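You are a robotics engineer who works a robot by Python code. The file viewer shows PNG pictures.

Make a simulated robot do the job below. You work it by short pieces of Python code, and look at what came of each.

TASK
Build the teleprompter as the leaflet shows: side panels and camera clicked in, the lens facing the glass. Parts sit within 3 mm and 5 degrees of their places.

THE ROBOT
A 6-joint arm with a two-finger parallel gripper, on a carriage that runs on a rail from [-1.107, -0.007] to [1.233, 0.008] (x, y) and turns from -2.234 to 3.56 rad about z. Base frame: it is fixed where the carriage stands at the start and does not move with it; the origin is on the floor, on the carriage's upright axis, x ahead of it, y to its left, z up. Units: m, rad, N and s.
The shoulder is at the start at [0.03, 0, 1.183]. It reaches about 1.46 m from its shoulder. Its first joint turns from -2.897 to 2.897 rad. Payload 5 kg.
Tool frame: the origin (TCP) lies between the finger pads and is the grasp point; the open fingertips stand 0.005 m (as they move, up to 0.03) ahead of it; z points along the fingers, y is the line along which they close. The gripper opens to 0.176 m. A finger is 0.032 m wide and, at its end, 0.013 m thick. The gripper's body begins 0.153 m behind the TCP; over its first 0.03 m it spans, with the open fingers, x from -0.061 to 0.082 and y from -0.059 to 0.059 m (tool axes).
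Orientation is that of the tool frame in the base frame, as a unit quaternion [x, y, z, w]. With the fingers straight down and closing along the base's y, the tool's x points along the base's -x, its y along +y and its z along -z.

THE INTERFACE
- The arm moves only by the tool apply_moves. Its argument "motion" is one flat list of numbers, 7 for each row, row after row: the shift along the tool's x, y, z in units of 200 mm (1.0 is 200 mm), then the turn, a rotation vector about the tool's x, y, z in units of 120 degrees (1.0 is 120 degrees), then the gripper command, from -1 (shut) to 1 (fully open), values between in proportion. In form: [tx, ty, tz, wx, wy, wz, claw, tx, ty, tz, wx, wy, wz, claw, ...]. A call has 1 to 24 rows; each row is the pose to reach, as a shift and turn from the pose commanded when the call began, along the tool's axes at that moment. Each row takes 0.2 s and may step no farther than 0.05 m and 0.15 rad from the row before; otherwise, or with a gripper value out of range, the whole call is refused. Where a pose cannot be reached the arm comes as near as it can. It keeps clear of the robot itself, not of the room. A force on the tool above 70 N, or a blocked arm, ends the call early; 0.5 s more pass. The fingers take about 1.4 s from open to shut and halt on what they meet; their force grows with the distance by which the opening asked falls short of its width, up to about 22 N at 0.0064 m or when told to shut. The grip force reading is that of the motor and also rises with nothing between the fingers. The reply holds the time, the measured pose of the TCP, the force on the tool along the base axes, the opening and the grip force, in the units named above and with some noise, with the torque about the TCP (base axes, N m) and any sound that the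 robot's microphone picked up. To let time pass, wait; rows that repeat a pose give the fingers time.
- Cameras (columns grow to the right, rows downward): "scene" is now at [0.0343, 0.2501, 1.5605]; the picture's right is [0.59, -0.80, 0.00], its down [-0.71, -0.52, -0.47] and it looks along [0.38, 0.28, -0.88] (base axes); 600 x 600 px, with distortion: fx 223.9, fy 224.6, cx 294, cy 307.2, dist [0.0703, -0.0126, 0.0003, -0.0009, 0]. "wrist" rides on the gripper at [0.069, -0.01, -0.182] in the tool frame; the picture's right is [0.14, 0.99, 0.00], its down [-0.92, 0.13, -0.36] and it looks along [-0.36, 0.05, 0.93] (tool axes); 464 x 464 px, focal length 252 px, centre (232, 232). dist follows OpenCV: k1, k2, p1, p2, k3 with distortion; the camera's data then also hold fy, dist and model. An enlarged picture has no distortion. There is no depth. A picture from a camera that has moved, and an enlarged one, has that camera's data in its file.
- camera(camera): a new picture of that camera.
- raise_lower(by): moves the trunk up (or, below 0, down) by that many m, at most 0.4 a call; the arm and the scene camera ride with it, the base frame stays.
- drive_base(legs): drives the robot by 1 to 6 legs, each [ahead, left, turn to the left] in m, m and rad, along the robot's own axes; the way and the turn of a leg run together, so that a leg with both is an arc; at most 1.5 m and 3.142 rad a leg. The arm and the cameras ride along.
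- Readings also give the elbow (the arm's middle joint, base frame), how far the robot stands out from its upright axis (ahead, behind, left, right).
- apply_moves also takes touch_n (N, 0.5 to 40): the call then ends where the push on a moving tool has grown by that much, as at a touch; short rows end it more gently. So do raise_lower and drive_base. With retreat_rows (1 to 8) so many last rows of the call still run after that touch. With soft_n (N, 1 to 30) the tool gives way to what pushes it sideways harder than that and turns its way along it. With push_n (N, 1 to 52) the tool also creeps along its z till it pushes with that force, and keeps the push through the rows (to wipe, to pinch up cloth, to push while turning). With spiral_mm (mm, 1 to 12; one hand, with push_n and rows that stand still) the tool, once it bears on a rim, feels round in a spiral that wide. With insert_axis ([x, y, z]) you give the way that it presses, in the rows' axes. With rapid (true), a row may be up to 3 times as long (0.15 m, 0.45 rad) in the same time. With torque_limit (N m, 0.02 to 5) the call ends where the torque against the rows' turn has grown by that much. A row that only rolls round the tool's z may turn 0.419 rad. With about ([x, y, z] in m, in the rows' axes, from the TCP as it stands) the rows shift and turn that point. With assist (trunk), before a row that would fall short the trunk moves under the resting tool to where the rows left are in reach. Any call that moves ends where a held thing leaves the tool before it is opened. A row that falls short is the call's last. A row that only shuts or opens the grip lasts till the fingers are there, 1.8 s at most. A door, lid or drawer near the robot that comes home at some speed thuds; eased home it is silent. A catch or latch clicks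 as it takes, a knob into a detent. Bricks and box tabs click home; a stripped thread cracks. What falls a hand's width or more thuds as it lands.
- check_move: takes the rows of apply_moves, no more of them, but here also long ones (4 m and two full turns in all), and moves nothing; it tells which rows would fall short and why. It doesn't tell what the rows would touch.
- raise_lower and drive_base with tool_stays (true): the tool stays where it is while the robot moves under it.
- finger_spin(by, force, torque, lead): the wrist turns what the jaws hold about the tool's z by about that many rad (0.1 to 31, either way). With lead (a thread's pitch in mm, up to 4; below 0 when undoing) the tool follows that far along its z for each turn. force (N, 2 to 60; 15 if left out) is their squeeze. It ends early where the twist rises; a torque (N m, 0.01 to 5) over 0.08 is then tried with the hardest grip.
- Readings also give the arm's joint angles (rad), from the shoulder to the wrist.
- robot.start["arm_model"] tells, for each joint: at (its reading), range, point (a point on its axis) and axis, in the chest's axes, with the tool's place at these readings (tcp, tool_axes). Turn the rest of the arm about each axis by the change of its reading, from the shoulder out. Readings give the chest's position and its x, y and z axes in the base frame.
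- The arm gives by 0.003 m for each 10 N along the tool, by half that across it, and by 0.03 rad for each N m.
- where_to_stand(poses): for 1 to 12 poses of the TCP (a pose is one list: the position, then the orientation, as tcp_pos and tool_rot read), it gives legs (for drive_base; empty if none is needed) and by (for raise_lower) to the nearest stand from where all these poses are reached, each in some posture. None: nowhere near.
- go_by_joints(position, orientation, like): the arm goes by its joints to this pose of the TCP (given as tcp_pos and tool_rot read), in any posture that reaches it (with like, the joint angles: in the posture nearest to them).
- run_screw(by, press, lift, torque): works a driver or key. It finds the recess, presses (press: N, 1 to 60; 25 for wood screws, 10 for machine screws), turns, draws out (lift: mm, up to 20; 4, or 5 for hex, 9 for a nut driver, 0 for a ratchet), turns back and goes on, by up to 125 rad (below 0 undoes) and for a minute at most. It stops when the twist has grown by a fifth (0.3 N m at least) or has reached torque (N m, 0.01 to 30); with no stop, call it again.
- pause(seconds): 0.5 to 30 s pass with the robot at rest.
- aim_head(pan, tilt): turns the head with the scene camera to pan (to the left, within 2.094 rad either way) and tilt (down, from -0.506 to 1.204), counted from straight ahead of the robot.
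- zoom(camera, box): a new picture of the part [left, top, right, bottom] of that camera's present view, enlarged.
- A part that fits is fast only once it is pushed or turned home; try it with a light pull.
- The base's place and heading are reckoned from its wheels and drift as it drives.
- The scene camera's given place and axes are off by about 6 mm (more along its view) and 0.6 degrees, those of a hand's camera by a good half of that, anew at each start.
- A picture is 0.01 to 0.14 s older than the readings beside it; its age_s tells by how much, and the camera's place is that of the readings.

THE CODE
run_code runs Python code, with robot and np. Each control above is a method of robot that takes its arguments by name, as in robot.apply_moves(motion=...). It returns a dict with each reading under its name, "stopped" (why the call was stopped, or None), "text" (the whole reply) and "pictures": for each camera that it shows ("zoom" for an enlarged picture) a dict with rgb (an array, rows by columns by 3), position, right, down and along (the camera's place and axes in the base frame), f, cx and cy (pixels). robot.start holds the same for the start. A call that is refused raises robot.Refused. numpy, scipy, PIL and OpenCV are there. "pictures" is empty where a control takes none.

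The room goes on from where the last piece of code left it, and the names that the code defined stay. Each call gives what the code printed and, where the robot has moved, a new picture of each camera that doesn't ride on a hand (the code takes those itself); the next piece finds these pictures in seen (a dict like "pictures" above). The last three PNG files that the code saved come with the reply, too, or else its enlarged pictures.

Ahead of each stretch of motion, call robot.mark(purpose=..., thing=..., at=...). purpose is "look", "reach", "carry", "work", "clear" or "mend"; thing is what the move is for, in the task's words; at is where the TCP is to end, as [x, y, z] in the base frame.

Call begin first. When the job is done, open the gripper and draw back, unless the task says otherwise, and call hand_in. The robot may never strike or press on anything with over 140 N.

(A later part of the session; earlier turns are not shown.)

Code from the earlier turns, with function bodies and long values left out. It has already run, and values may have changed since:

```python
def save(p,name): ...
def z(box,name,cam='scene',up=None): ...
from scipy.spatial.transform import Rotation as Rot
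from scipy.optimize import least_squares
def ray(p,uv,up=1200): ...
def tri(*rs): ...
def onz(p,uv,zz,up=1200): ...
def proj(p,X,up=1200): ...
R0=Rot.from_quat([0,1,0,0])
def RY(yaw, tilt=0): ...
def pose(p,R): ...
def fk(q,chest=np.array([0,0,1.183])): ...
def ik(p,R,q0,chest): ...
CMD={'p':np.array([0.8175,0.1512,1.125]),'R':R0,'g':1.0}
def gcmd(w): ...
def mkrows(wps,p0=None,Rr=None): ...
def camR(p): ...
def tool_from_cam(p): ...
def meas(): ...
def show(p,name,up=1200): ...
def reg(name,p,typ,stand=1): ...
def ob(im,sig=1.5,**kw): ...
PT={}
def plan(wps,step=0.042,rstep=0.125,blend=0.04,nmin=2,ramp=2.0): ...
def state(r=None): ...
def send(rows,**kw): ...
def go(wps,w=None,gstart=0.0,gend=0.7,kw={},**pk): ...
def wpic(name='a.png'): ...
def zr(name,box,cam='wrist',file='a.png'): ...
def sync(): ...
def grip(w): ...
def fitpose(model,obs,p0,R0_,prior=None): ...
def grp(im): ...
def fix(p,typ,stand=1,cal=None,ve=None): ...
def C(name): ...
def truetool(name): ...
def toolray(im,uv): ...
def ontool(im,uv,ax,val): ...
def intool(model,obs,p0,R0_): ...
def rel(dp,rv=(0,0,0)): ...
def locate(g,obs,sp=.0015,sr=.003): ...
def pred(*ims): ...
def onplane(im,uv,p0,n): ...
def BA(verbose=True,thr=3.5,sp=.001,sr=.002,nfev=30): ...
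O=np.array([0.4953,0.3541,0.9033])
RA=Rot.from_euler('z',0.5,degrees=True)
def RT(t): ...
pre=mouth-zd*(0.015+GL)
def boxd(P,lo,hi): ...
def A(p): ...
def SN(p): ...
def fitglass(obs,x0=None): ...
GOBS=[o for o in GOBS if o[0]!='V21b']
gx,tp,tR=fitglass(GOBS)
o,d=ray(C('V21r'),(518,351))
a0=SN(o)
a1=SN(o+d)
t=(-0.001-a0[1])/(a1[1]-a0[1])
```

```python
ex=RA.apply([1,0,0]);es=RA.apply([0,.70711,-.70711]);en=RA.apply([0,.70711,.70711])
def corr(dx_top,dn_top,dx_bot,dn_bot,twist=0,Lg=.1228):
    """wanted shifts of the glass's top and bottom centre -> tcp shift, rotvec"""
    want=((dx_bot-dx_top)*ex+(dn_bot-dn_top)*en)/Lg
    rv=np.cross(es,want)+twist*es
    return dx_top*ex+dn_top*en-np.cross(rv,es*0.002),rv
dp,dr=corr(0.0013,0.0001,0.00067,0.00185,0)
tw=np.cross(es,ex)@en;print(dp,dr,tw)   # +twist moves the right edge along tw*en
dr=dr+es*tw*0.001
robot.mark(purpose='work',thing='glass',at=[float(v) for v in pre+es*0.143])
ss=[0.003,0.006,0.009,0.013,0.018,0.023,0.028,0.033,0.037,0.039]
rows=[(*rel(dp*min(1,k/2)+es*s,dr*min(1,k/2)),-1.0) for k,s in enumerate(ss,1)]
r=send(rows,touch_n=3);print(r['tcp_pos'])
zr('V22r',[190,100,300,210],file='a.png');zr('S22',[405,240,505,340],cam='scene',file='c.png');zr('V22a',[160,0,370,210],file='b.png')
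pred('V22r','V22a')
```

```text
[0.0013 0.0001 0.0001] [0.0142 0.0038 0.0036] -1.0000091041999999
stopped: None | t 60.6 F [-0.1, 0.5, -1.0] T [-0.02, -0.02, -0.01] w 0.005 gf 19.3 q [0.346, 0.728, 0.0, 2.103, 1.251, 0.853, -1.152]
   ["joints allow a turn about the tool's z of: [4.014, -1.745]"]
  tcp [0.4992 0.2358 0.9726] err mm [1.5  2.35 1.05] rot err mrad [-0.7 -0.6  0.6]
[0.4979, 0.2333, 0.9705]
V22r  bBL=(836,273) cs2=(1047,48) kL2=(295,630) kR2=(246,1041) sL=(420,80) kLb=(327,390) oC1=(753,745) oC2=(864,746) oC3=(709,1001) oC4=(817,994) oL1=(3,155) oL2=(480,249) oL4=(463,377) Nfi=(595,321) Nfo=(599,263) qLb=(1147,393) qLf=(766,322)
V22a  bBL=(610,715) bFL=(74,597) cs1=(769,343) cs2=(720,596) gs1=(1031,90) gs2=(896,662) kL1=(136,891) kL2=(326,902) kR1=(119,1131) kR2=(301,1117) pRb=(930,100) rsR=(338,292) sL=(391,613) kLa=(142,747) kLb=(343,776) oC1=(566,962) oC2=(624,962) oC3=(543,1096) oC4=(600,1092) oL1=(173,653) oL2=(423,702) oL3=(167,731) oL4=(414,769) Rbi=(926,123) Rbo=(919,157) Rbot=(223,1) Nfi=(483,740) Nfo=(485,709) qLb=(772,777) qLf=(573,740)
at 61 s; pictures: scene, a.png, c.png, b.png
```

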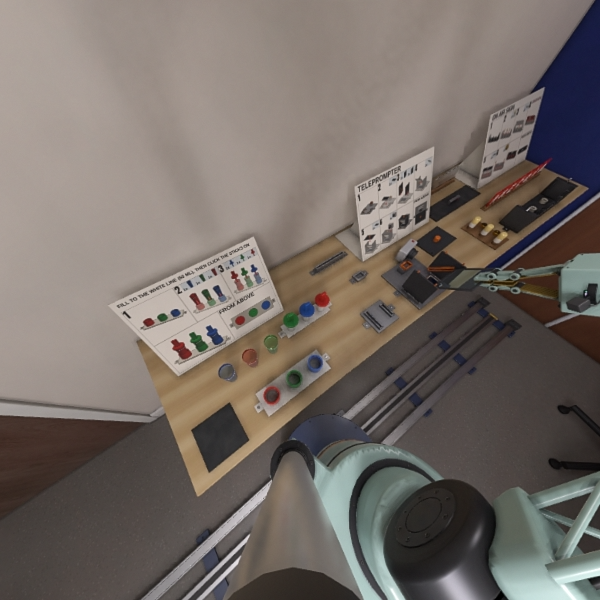

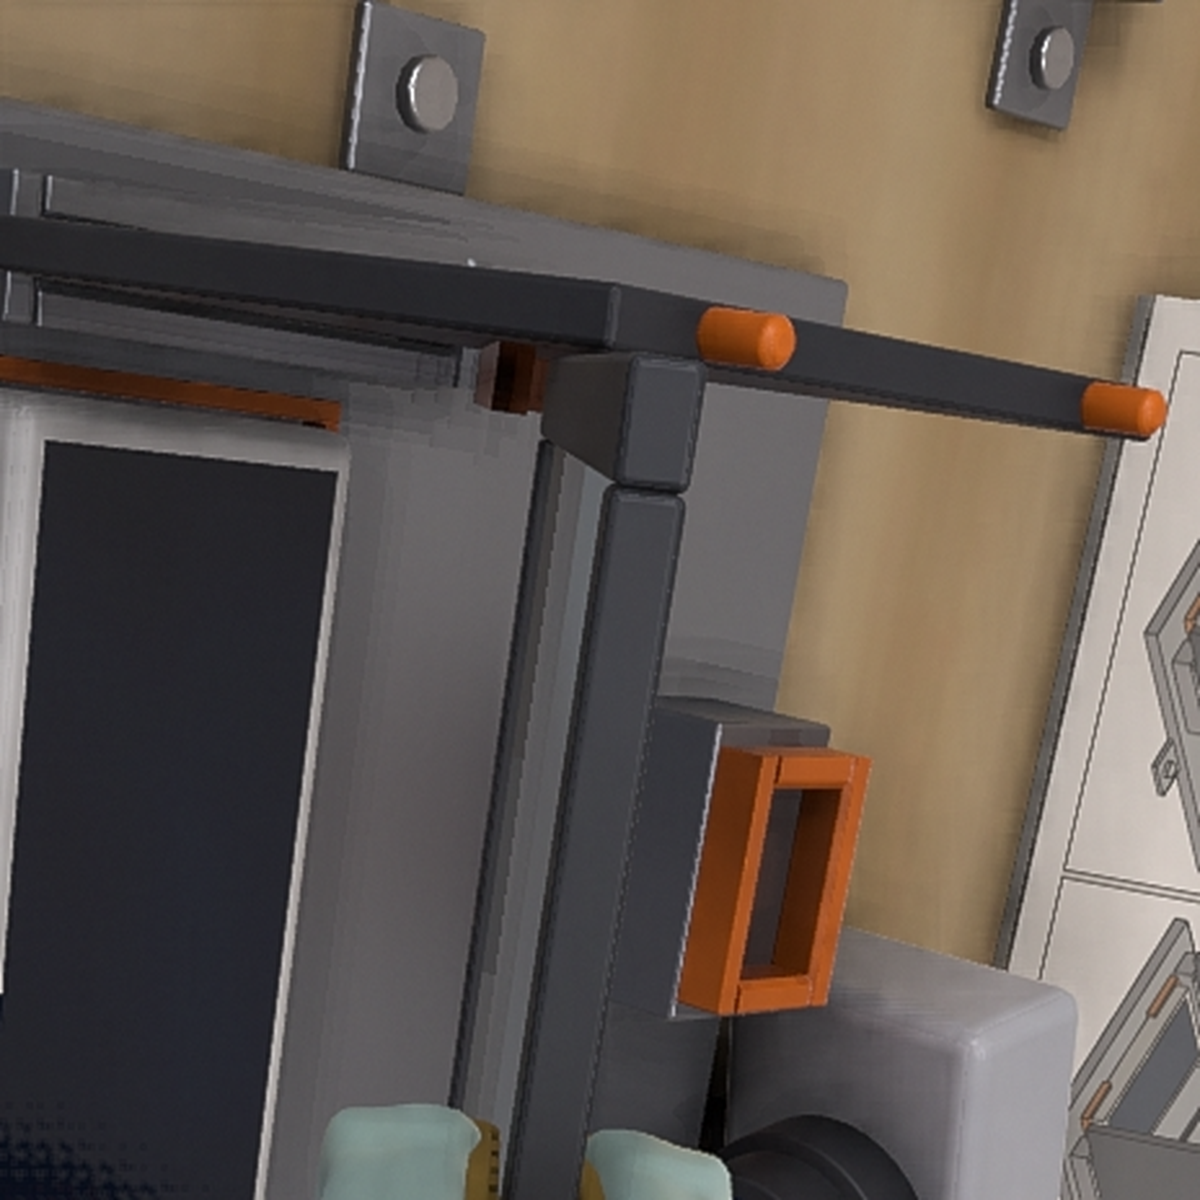

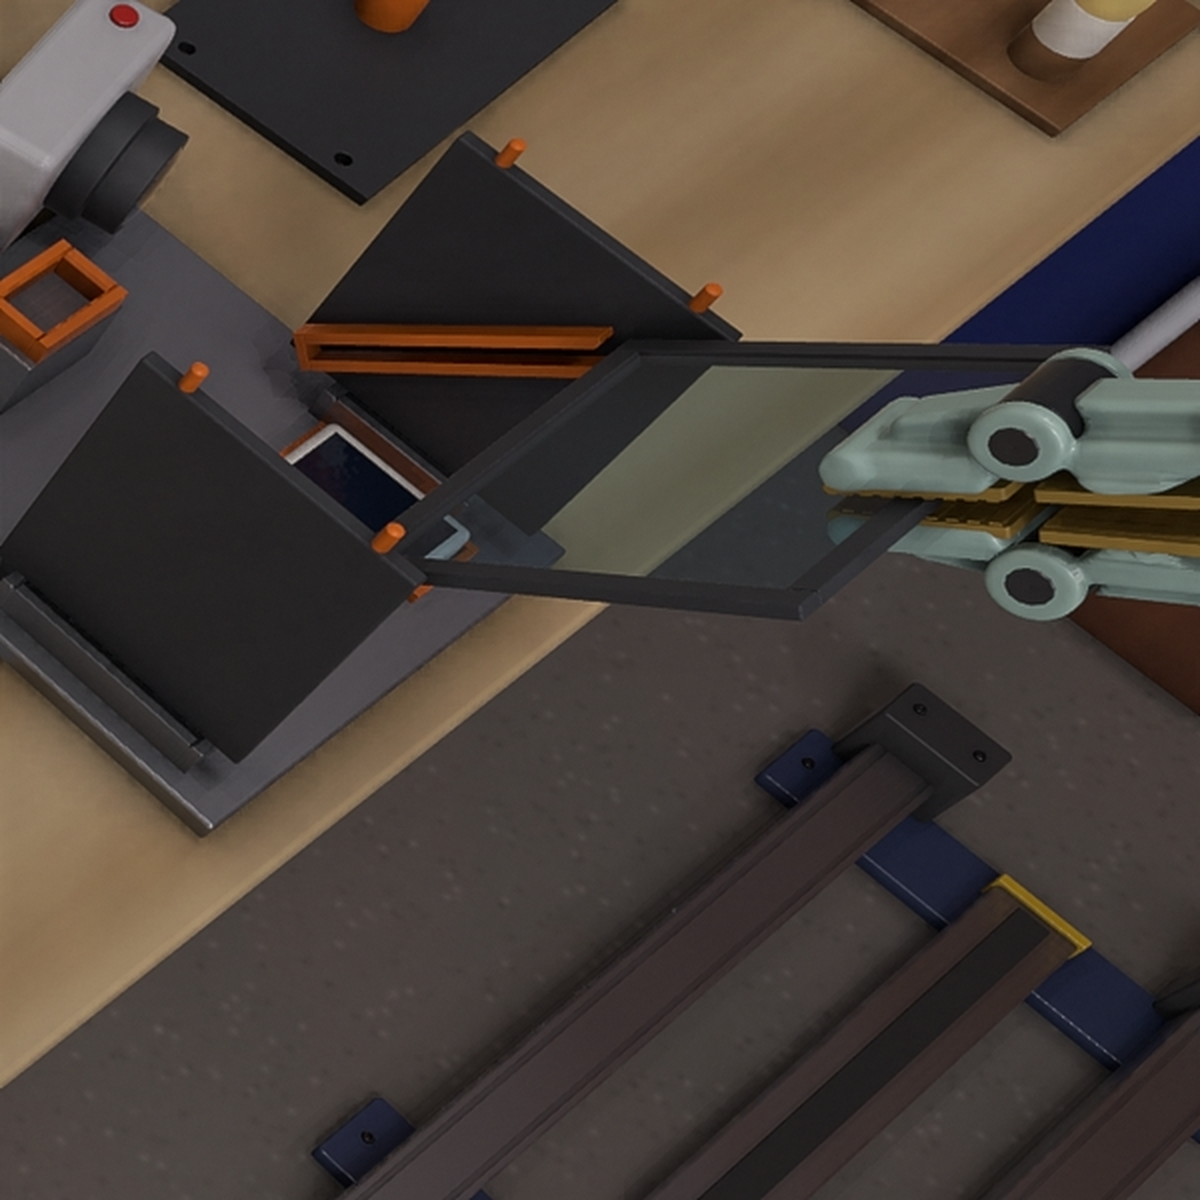

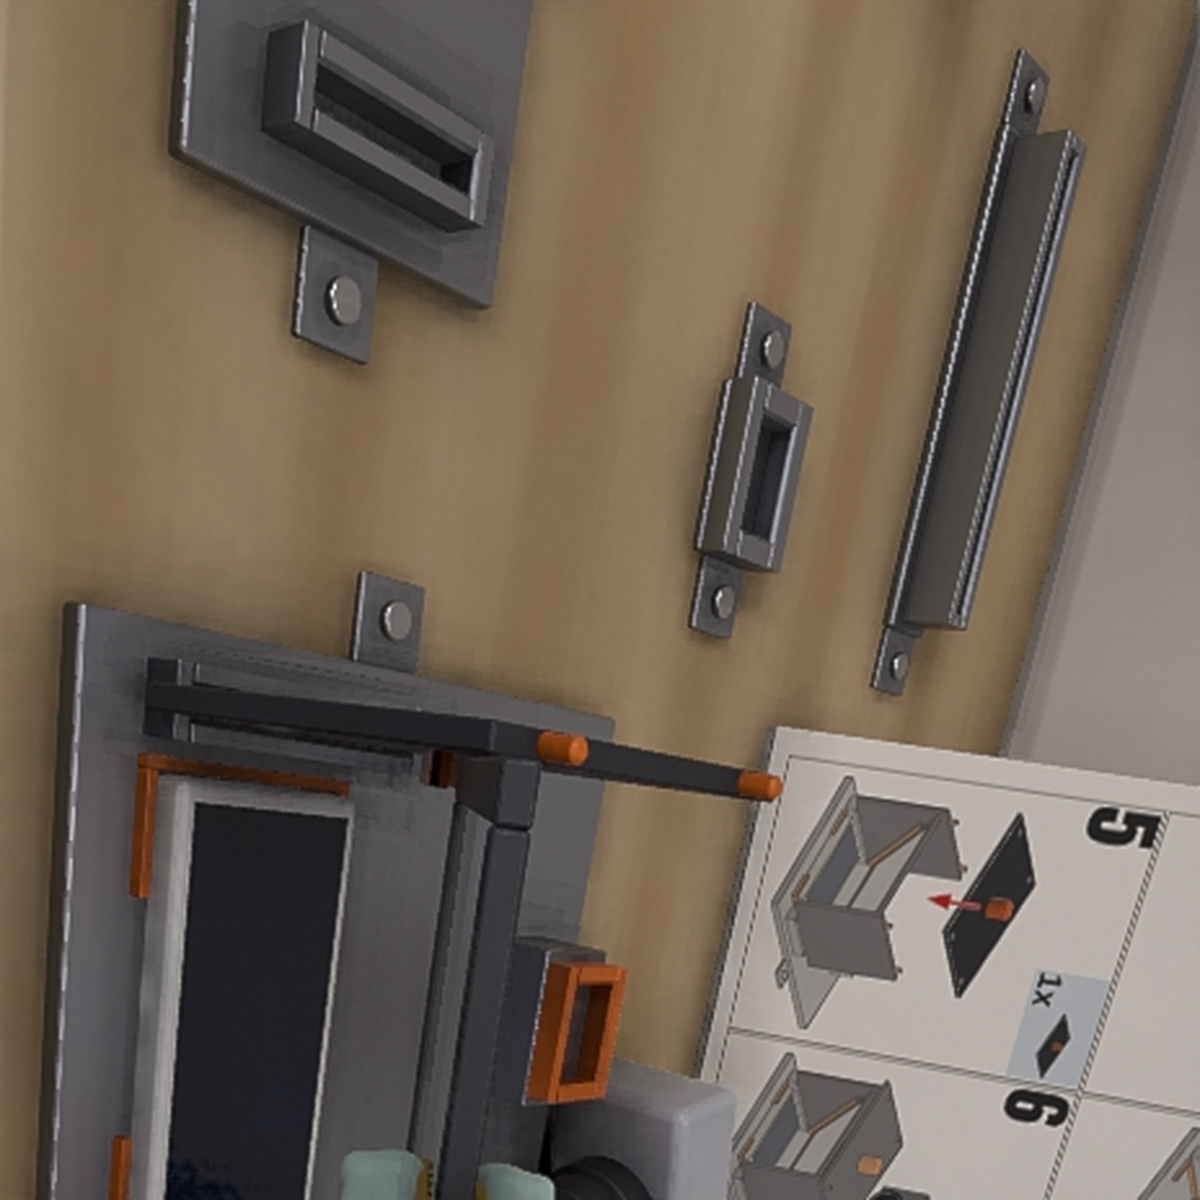

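```python
L22=[('V22a',n,uv) for n,uv in dict(bBL=(615,719),bFL=(80,603),cs1=(773,348),cs2=(724,600),gs1=(1034,94),gs2=(898,665),rsR=(345,300),sL=(397,620),kL1=(141,898),kLa=(149,756),kR1=(122,1136),oC2=(628,968),oC4=(603,1097)).items()]
L22+=[('V22r',n,uv) for n,uv in dict(bBL=(848,282),cs2=(1055,57),sL=(431,93),oC1=(763,756),oC2=(872,757),oC3=(718,1012),oC4=(826,1005),qLf=(780,342),qLb=(1155,412),Nfo=(616,285),Nfi=(611,347)).items()]
locate('V22',L22)
locate('S22',[('S22',n,uv) for n,uv in dict(bFL=(210,828),btn=(124,14),lh1=(343,159),lh2=(186,48),oC3=(127,292),oC4=(62,238),Mbo=(468,129),qRb=(518,145),qRf=(713,290),qLf=(396,529),qLb=(200,369),eRu=(294,333),eRl=(303,370)).items()],sp=.0003,sr=.0006)
G2=[('V22r',(1,-1,0),(628,355),2),('V22r',(1,1,0),(706,362),2),('V22r',(1,-1,1),(551,357),2),('S22',(1,-1,0),(801,620),2),('S22',(1,1,0),(805,604),3),('S22',(-1,1,1),(627,341),2)]
gx2,tp,tR=fitglass(G2)
def gl(tp,tR,x):
    Rr=tR*Rot.from_rotvec(x[3:6])
    for nm,m in [('top L',(1,0,0)),('top R',(-1,0,0)),('bot L',(1,0,1)),('bot R',(-1,0,1))]: print(nm,(1000*SN(tp+tR.apply(x[:3])+Rr.apply([m[0]*x[6],0,m[2]*x[8]]))).round(2))
print('with the earlier in-hand pose');gl(tp,tR,gx)
zr('S22z',[440,255,475,290],cam='scene',file='a.png');zr('V22z',[222,118,270,166],file='b.png');
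```

```text
view V22 [-1.9 -1.1 -1.3  0.3 -1.9 -0.9] res [-1.   0.8  1.3  2.4  0.7 -0.1  0.   1.4  2.2  0.3  1.8  0.4 -0.9 -0.5  0.  -0.1  1.7  0.1 -1.  -0.9  3.   2.   0.  -0.3  0.7  0.1 -3.1  1.3  0.   0.1 -0.3
 -0.4 -1.5 -0.1 -0.3 -0.4 -0.5 -0.2 -0.7 -1.4  1.1  1.9  3.4 -1.3 -1.8  0.5 -0.4 -3.3]
  view S22 [ 0.   0.  -0.  -0.1 -0.   0.1] res [ 1.1 -1.  -0.2  1.1 -0.1  0.2  0.6  0.2  1.   1.   0.3  0.3  0.2  0.9  0.5 -1.   0.4 -0.9 -0.1  0.4 -0.9 -0.6 -1.2  0.6 -1.7 -1.1]
res [ 0.6 -0.8 -0.1  1.4 -0.  -0.3  0.5  2.2 -1.9  1.4  0.4 -0.3 -0.5 -0.   1.3]
in tool [  0.71  -0.27   1.78   8.4    1.54   0.45  70.8    2.4  123.64]
top L [ -70.61 -131.08  -36.73]
top R [  70.98 -130.41  -36.41]
bot L [-71.19  -7.44 -36.07]
bot R [ 70.4   -6.77 -35.75]
with the earlier in-hand pose
top L [ -70.62 -130.74  -36.7 ]
top R [  71.01 -130.27  -36.87]
bot L [-71.02  -7.9  -35.77]
bot R [ 70.61  -7.43 -35.95]
at 61 s; pictures: a.png, b.png
```

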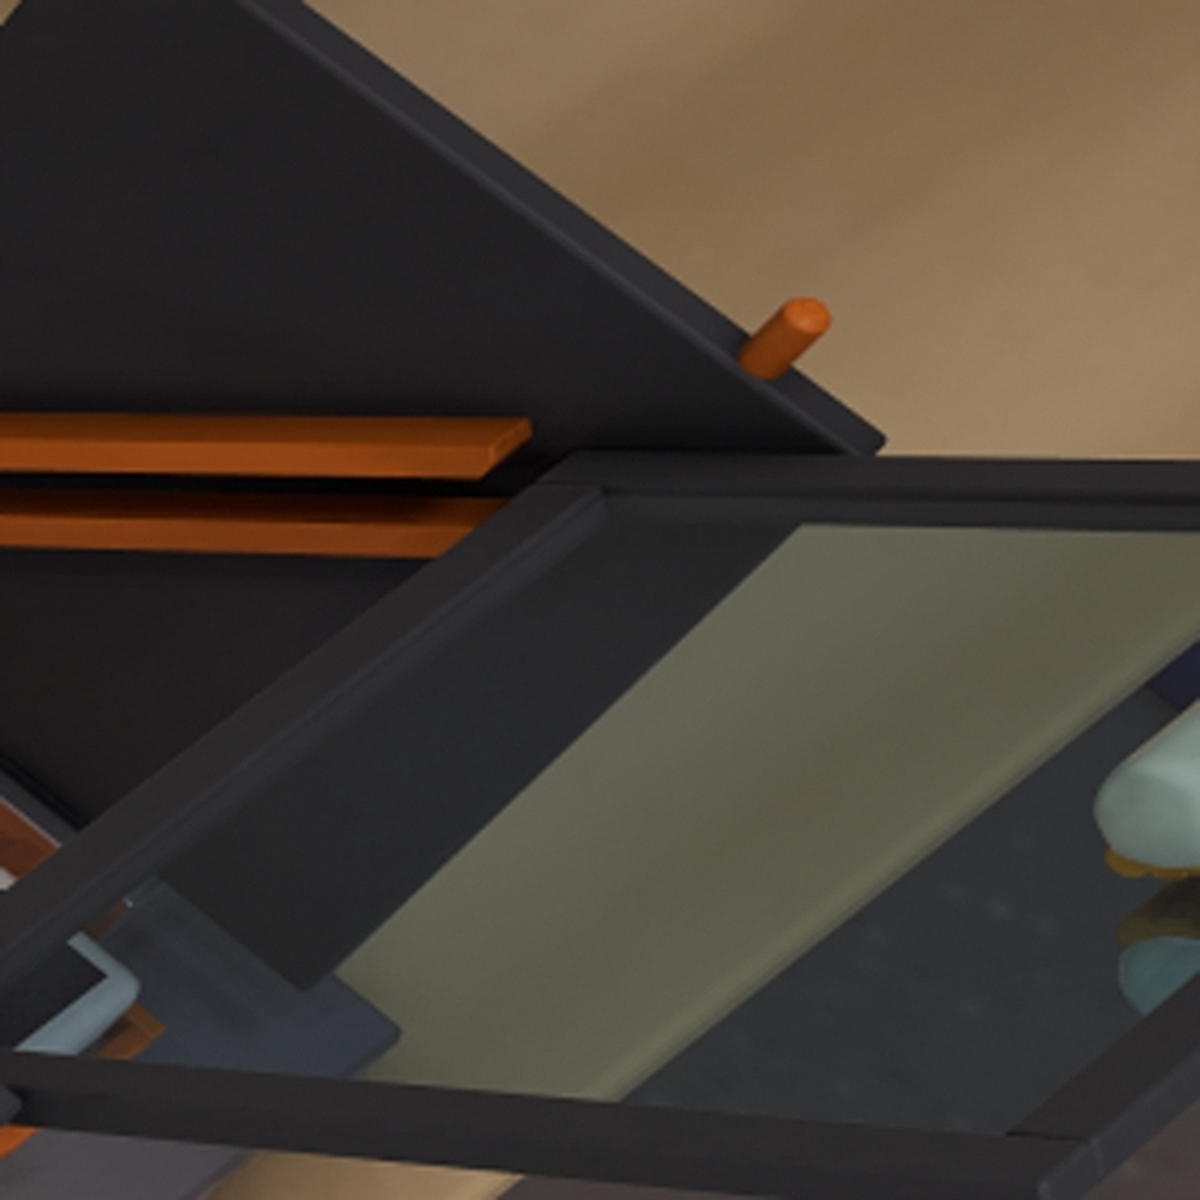

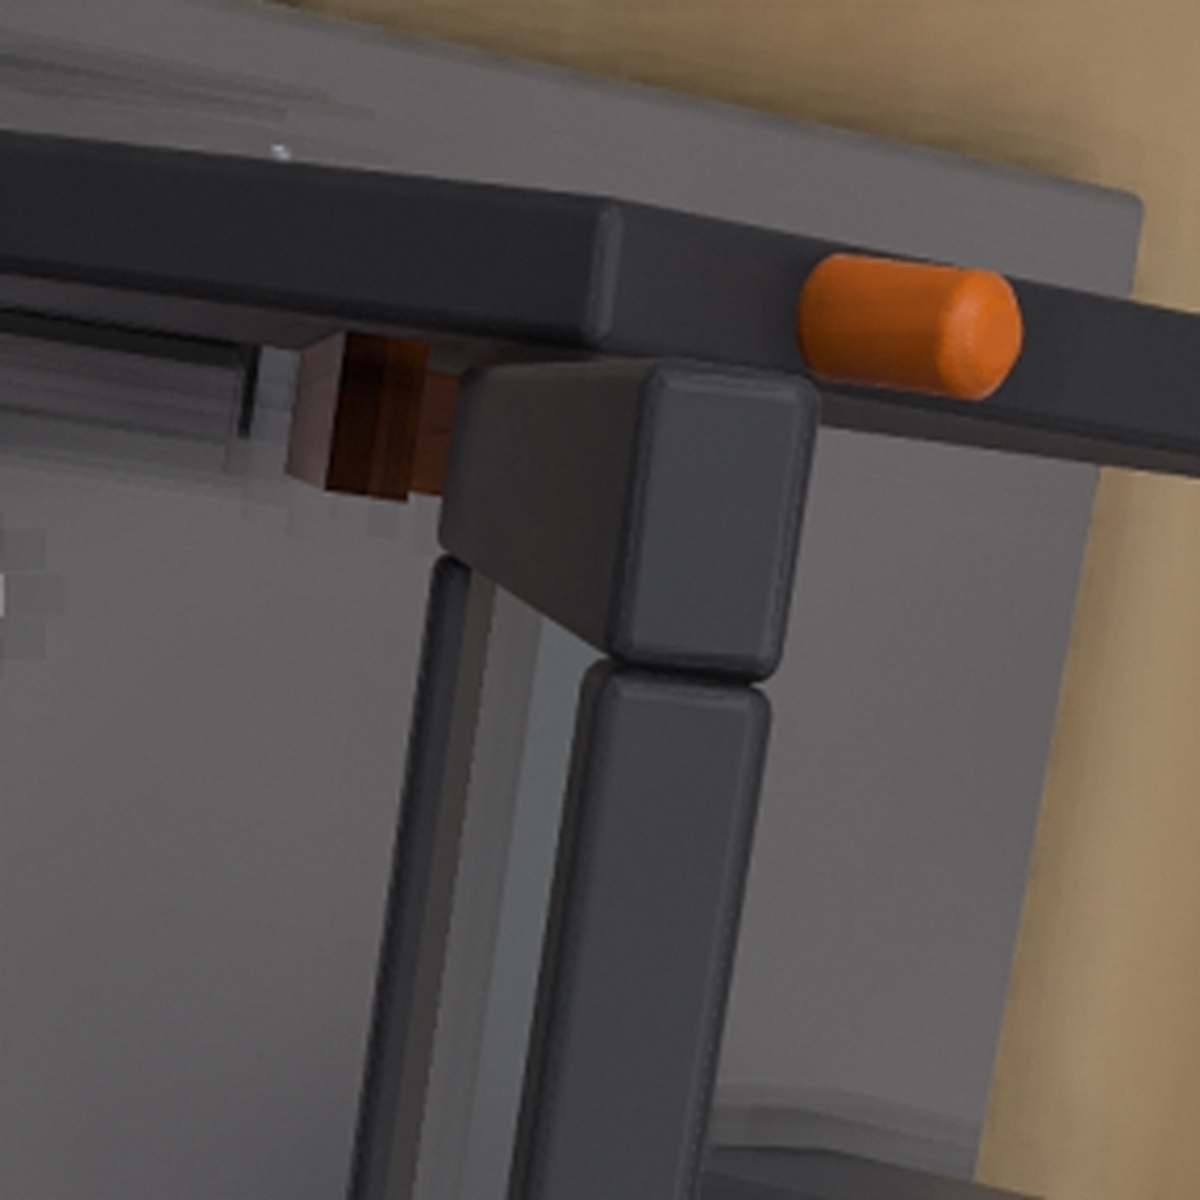

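```python
dp,dr=corr(-0.0001,-0.0001,0.0002,-0.0007,0)
ss=[0.002,0.004,0.007,0.010,0.014]+list(np.arange(0.019,0.096,0.005))+[0.099,0.103,0.107];print(len(ss))
rows=[(*rel(dp*min(1,k/2)+es*s,dr*min(1,k/2)),-1.0) for k,s in enumerate(ss,1)];P0=CMD['p'].copy();KEEP=rows[-1]
r=send(rows,touch_n=5);print(r['tcp_pos'],'travel',(np.array(r['tcp_pos'])-P0)@es,(CMD['p']-P0)@es)
zr('V23r',[170,80,320,230],file='a.png');zr('S23',[395,235,485,325],cam='scene',file='c.png');
```

```text
24
stopped: stopped in row 24: the force on the tool changed by as much as was asked; the commanded pose now lies on the row's line, as far along as the tool got | t 66.1 F [-0.1, -0.6, -1.5] T [-0.07, -0.01, -0.07] w 0.005 gf 19.4 q [0.234, 0.841, 0.0, 2.096, 1.449, 0.803, -1.283]
   ["joints allow a turn about the tool's z of: [4.189, -1.745]", "stopped in row 24: the force on the tool changed by as much as was asked; the commanded pose now lies on the row's line, as far along as the tool got"]
  tcp [0.4967 0.3064 0.8977] err mm [0. 0. 0.] rot err mrad [0. 0. 0.]
[0.4967, 0.3064, 0.8981] travel 0.10352847311050295 0.10381335276535483
at 66 s; pictures: scene, a.png, c.png
```

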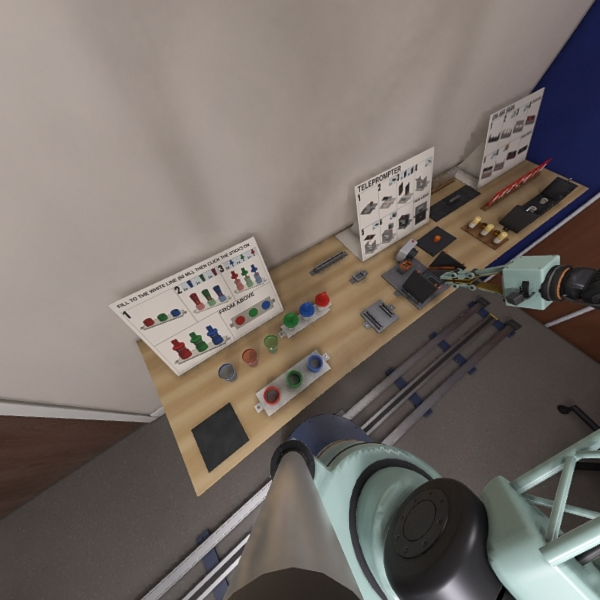

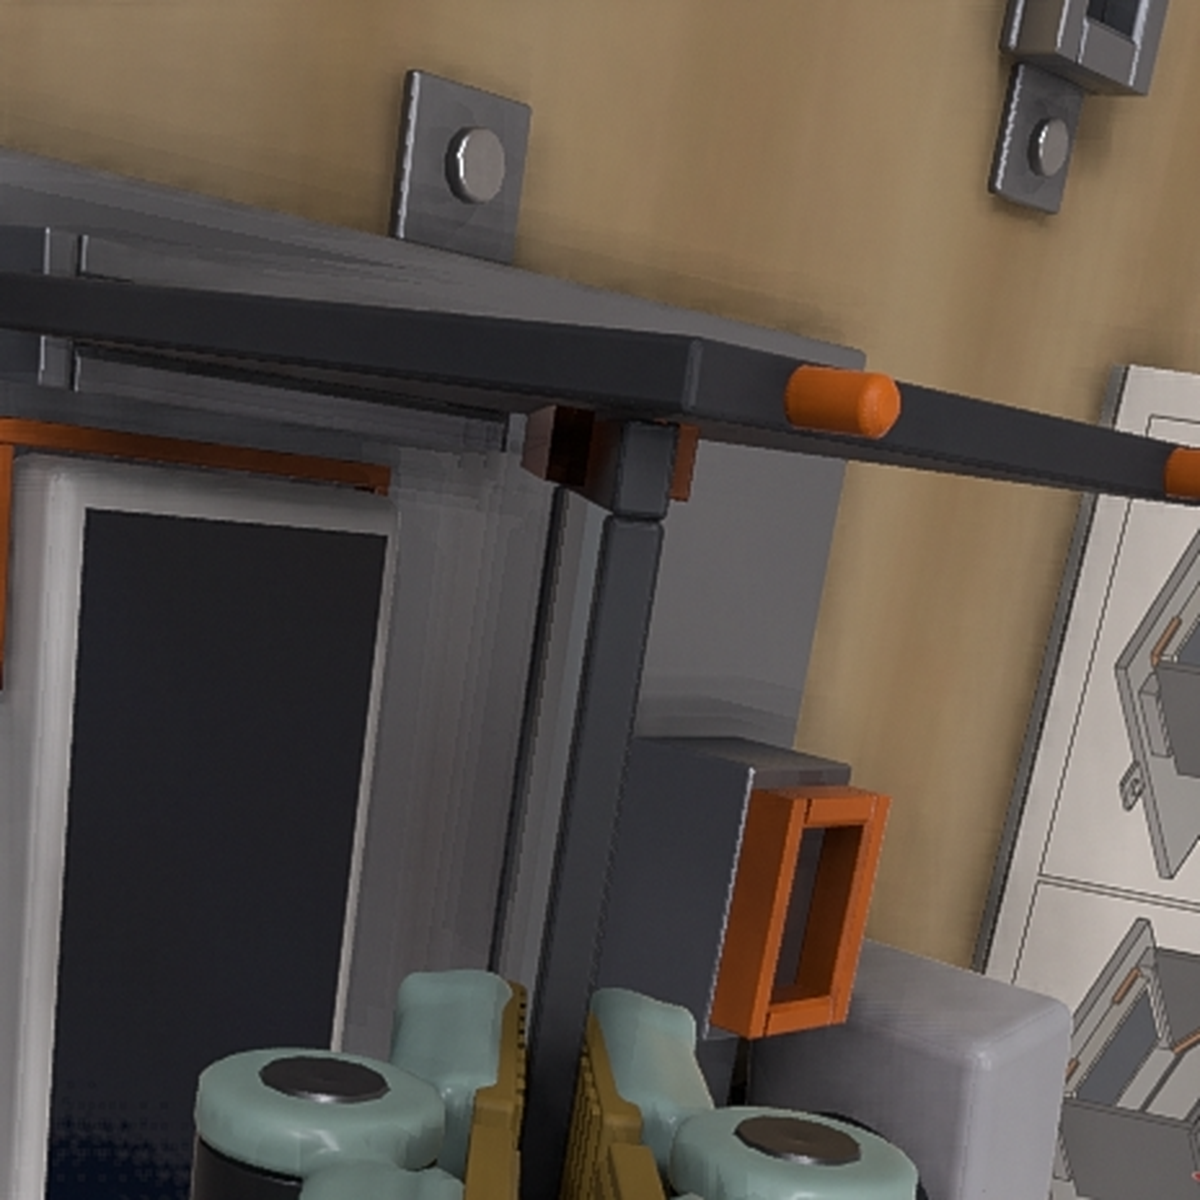

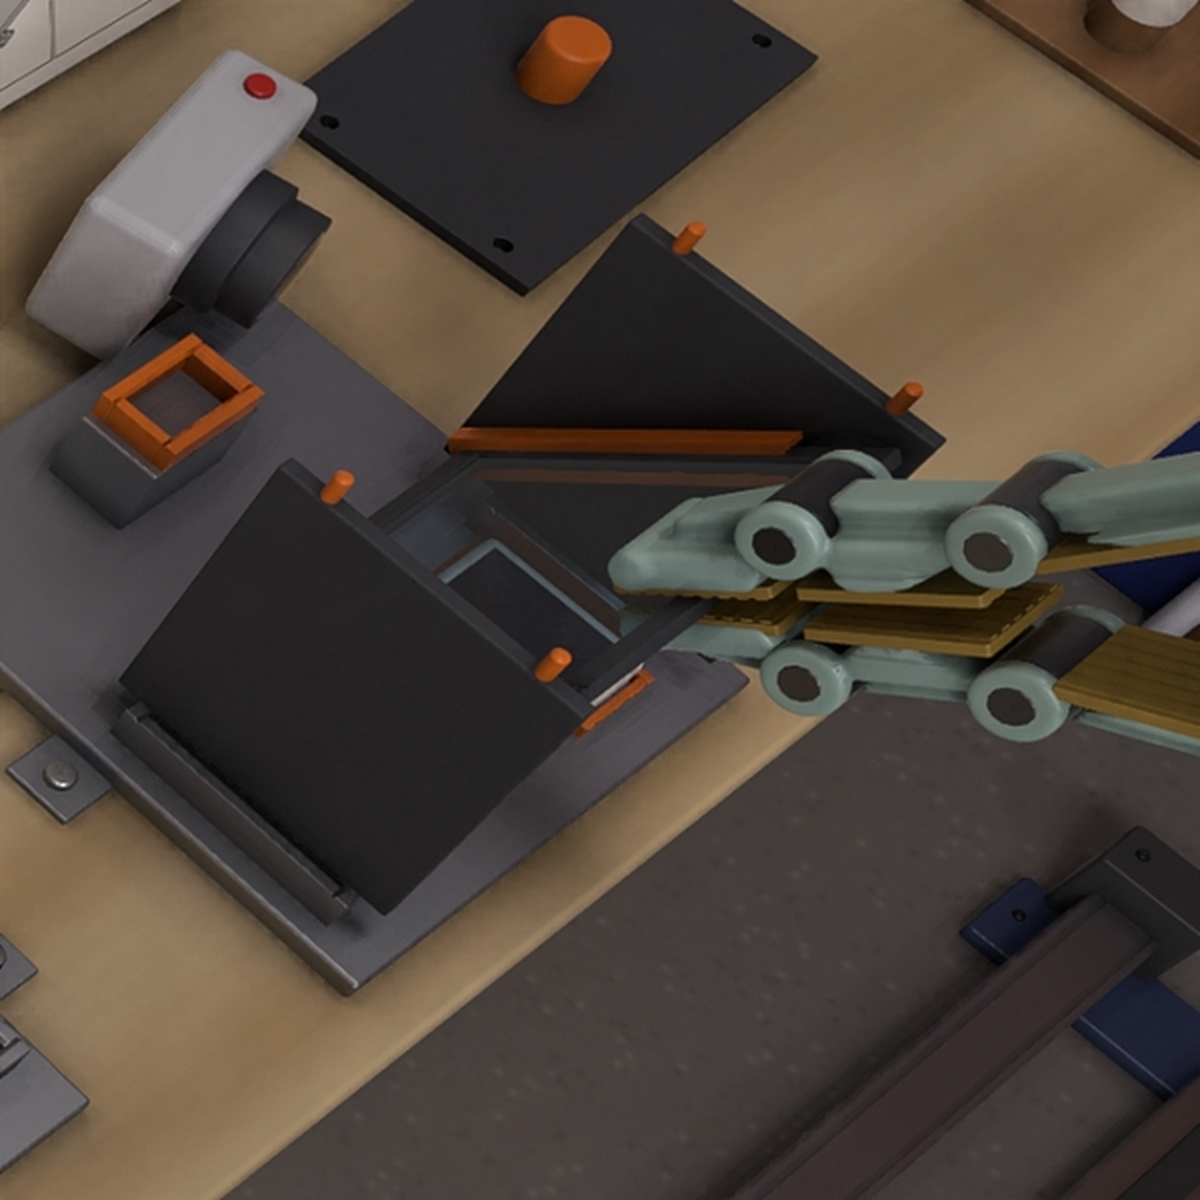

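```python
CMD['p']=np.array([0.4968,0.3064,0.8979]);CMD['R']=KEEP[1]
robot.mark(purpose='clear',thing='glass',at=[float(v) for v in CMD['p']-es*0.05])
r=send([(*rel((0,0,0)),gcmd(0.012)),(*rel((0,0,0)),gcmd(0.024))])
lc=np.mean([PT['lh%d'%i] for i in(1,2,3,4)],0);d=PT['lh3']+PT['lh4']-PT['lh1']-PT['lh2'];ly=np.degrees(np.arctan2(d[1],d[0]));print(lc,PT['knob'],ly)
robot.mark(purpose='reach',thing='lid',at=[float(lc[0]),float(lc[1]),0.8155])
wps=[(CMD['p']-es*0.075,CMD['R']),((0.60,0.32,0.99),RT(24)),((lc[0],lc[1],0.93),RY(ly,1)),((lc[0],lc[1],0.88),RY(ly)),((lc[0],lc[1],0.8158),RY(ly))]
rows=plan(wps,blend=0.035,ramp=2.5);print(len(rows))
tips=np.array([[sx*.016,sy*.03,.028] for sx in(-1,1) for sy in(-1,0,1)])
print([round(1000*boxd(p+R.apply(tips),(0.566,0.304,.78),(0.574,0.405,.913))) for p,R in rows])
r=go(wps,w=0.036,gstart=0.25,gend=0.6,blend=0.035,ramp=2.5);print(r['tcp_pos'])
wpic()
zr('V24a',[130,80,360,310],file='b.png');zr('S24',[385,215,475,305],cam='scene',file='c.png');pred('V24a')
```

```text
stopped: None | t 67.0 F [0.7, -0.1, 0.1] T [0.01, -0.01, -0.02] w 0.0239 gf 0.1 q [0.234, 0.841, 0.0, 2.096, 1.449, 0.801, -1.283]
   ['mean force: [-0.03, -0.3, -0.14]', "joints allow a turn about the tool's z of: [4.189, -1.745]"]
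  tcp [0.4967 0.3065 0.8979] err mm [-0.09  0.15 -0.05] rot err mrad [ 0.8  1.1 -0.2]
[0.7417 0.4916 0.7848] [0.7415 0.4916 0.8044] 3.3114902070051544
15
[53, 54, 46, 31, 32, 40, 53, 74, 97, 124, 154, 163, 163, 163, 163]
stopped: None | t 70.5 F [0.0, -0.4, 0.5] T [0.05, -0.02, -0.01] w 0.036 gf 0.0 q [-0.169, 1.166, 0.0, 1.054, 0.002, 0.925, 0.438]
   ["joints allow a turn about the tool's z of: [2.443, -3.316]"]
  tcp [0.7412 0.4913 0.8135] err mm [-0.45 -0.31 -2.34] rot err mrad [-1.4  2.9 -1.6]
[0.741, 0.4918, 0.8149]
V24a  knob=(557,773) lc1=(281,140) lc2=(981,243) lc3=(222,1114) lc4=(760,1175) lh1=(389,222) lh2=(857,290) lh3=(313,1086) lh4=(682,1128)
at 70 s; pictures: scene, a.png, b.png, c.png
```

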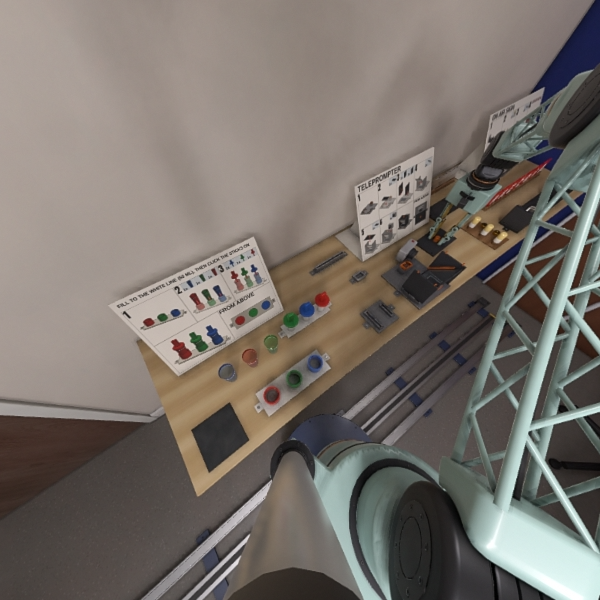

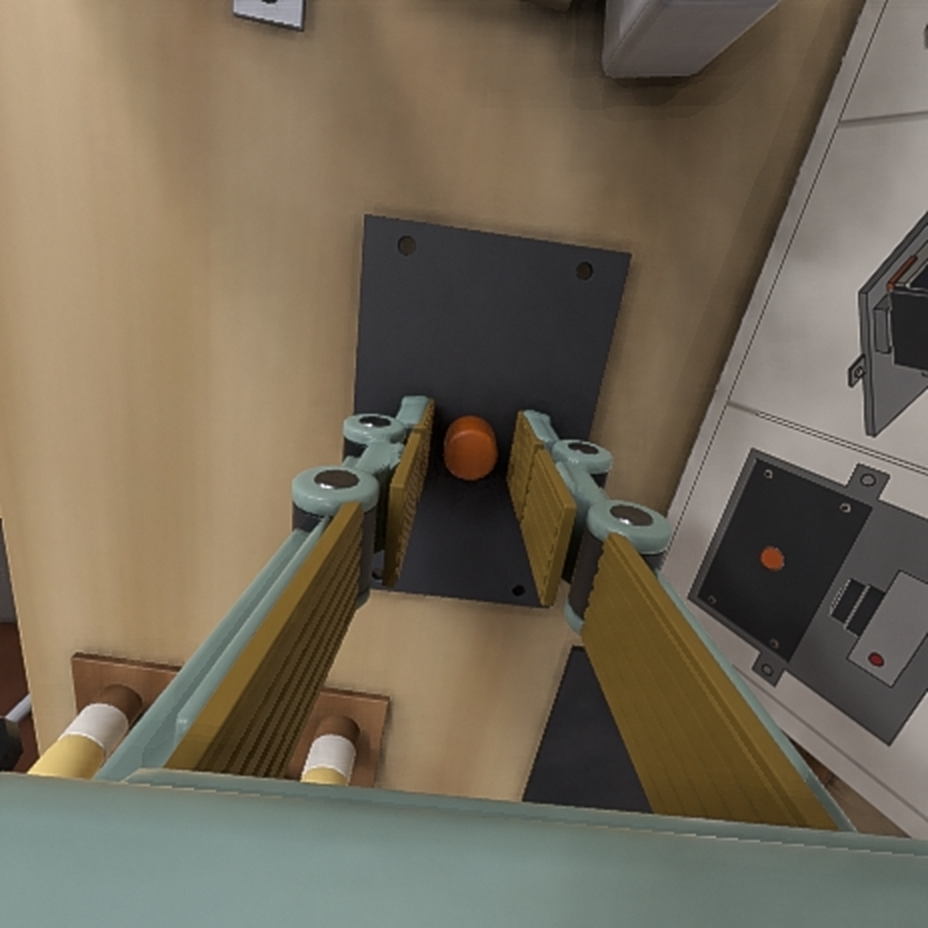

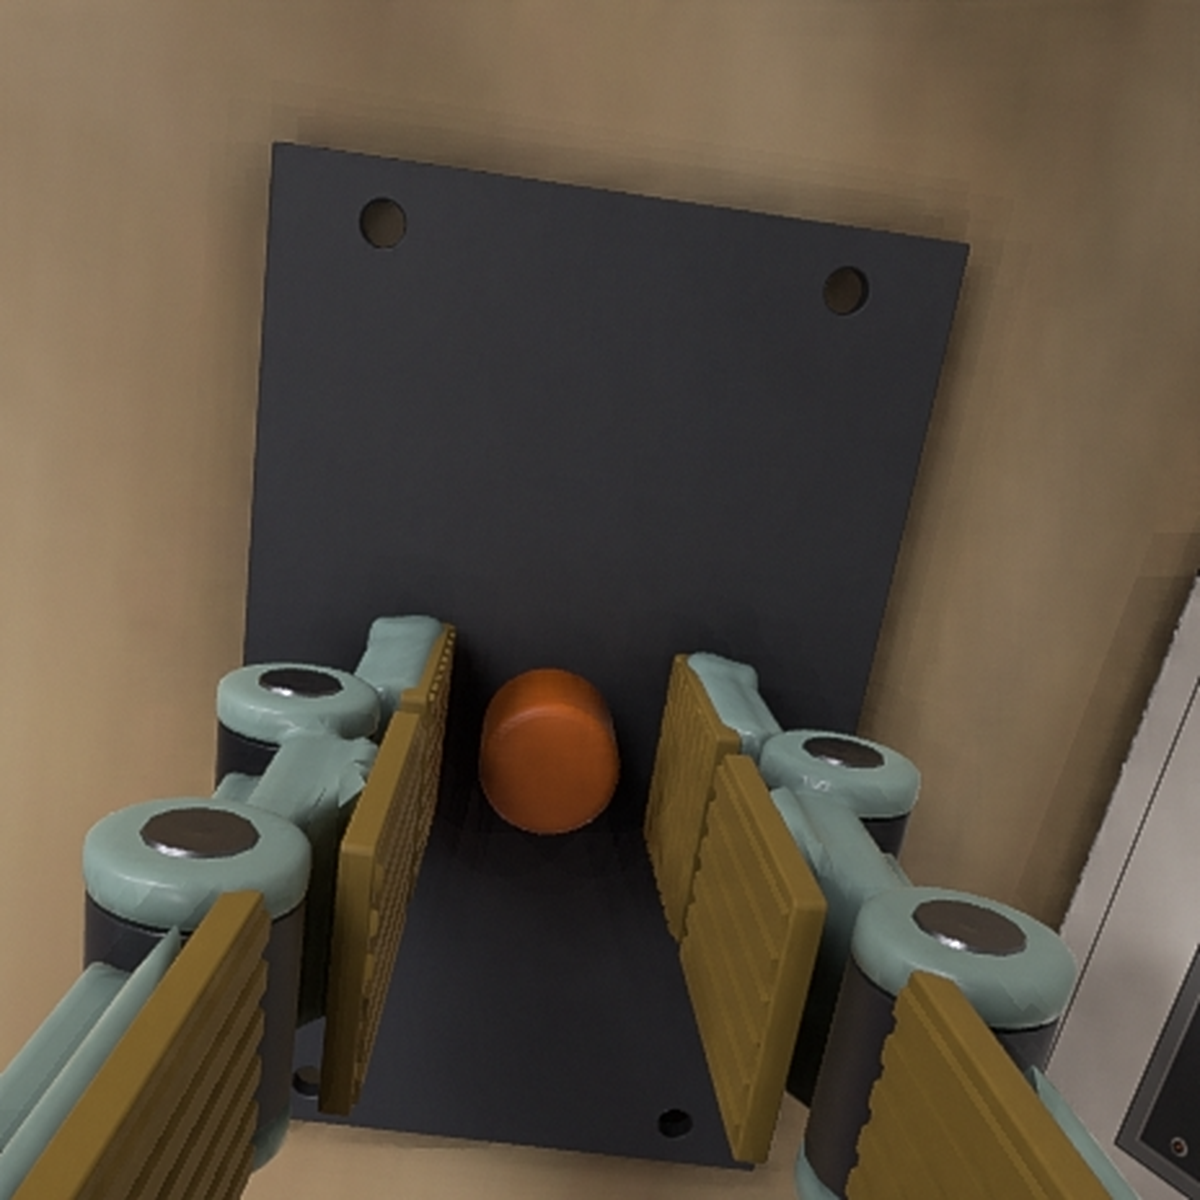

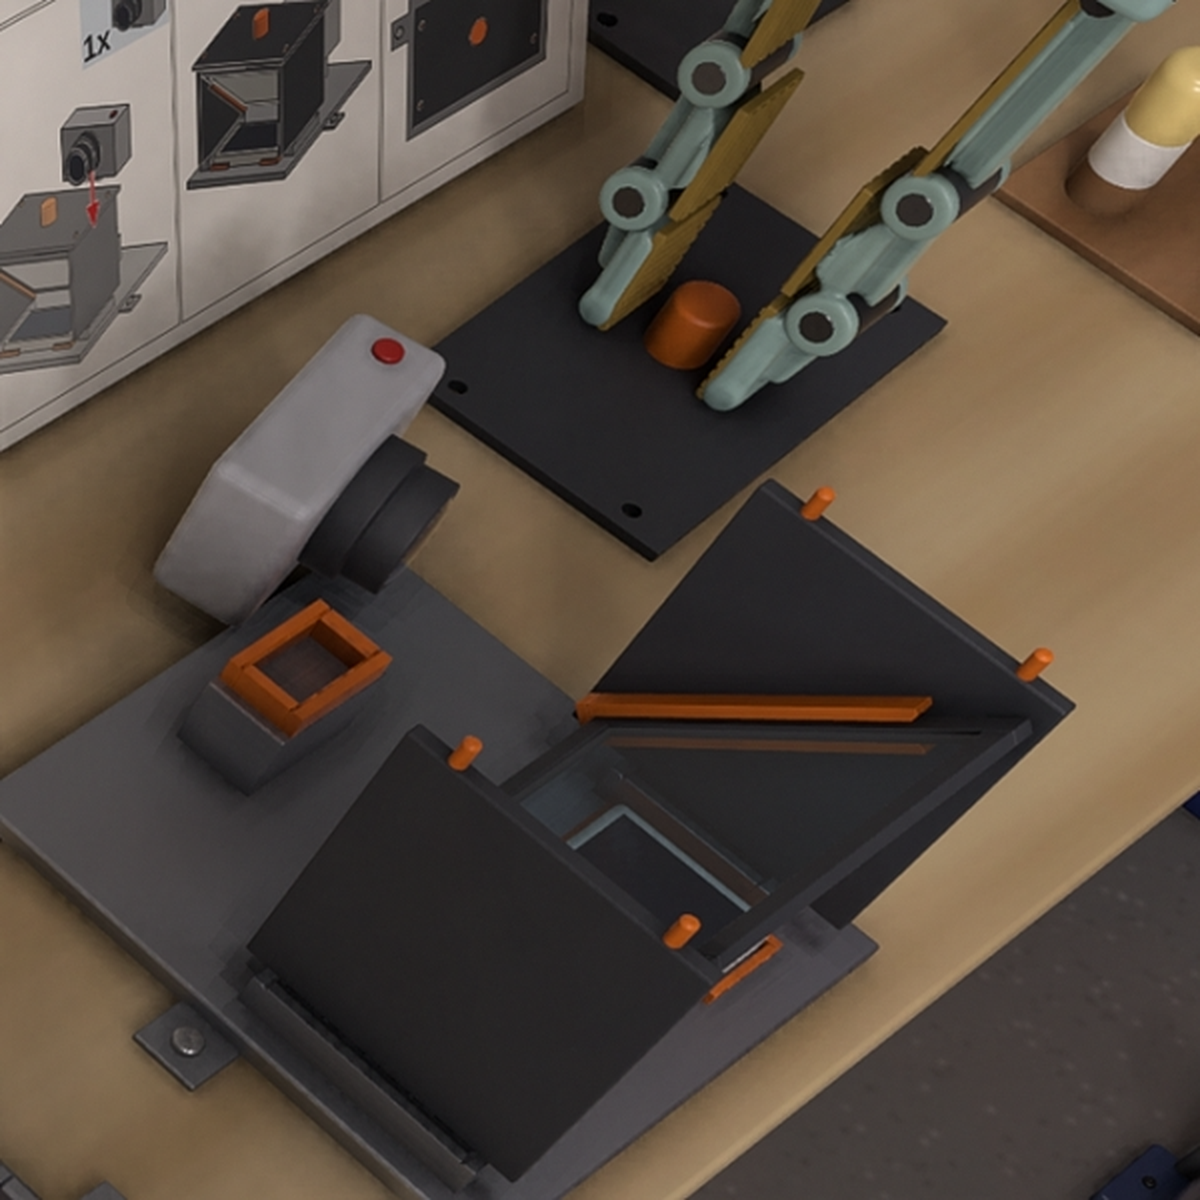

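```python
LM={'1':(-.075,-.035,0),'2':(-.075,.035,0),'3':(.075,-.035,0),'4':(.075,.035,0),'c1':(-.0837,-.0517,0),'c2':(-.0837,.0517,0),'c4':(.0837,.0517,0),'c3':(.0837,-.0517,0),'k':(0,0,.0197)}
a,b,pp,pR=intool(LM,[('V24a','1',(383,223)),('V24a','2',(846,291)),('V24a','4',(675,1123)),('V24a','c1',(274,142)),('V24a','c2',(970,244)),('V24a','k',(549,771))],lc,Rot.from_euler('z',3.3,degrees=True))
print(a,(b*R0).as_rotvec(degrees=True))
dz=float(np.clip(a[2]-0.0305,-0.001,0.002))
r=send([(CMD['p']+CMD['R'].apply([a[0],a[1],dz]),CMD['R'],gcmd(0.028))])
r=grip(0)
robot.mark(purpose='carry',thing='lid',at=[0.4953,0.3542,0.939])
r=go([rel((0,0,0.025))],step=0.012)
zr('V25a',[130,80,360,310],file='b.png');zr('S25',[405,205,480,280],cam='scene',file='c.png');
```

```text
fit res [-0.1  0.3  0.7 -0.3  0.2  0.  -0.3 -0.2 -0.3  0.6 -0.2 -0.4]
[-0.0009 -0.0008  0.0306] [-0.1201 -0.1398 -0.1468]
stopped: None | t 71.2 F [-0.7, 0.4, 0.1] T [0.0, -0.03, -0.01] w 0.0279 gf 0.0 q [-0.168, 1.168, 0.0, 1.052, 0.003, 0.927, 0.436]
   ["joints allow a turn about the tool's z of: [2.443, -3.316]"]
  tcp [0.7428 0.4922 0.8149] err mm [ 0.22  1.27 -0.83] rot err mrad [ 1.6  1.5 -4.2]
stopped: None | t 72.0 F [-0.2, -0.7, 0.2] T [0.03, 0.0, -0.01] w 0.022 gf 21.7 q [-0.168, 1.168, 0.0, 1.052, 0.003, 0.927, 0.436]
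   ['mean force: [-0.27, -0.21, -0.02]', "joints allow a turn about the tool's z of: [2.443, -3.316]"]
  tcp [0.7427 0.4923 0.8148] err mm [ 0.1   1.39 -0.92] rot err mrad [ 2.2  1.6 -4. ]
stopped: None | t 73.3 F [0.1, -0.4, -1.0] T [0.01, 0.03, -0.01] w 0.022 gf 21.2 q [-0.168, 1.141, 0.0, 1.052, 0.002, 0.951, 0.436]
   ["joints allow a turn about the tool's z of: [2.443, -3.316]"]
  tcp [0.7431 0.4925 0.8401] err mm [ 0.55  1.59 -0.63] rot err mrad [ 0.3  2.8 -1.7]
at 73 s; pictures: scene, b.png, c.png
```

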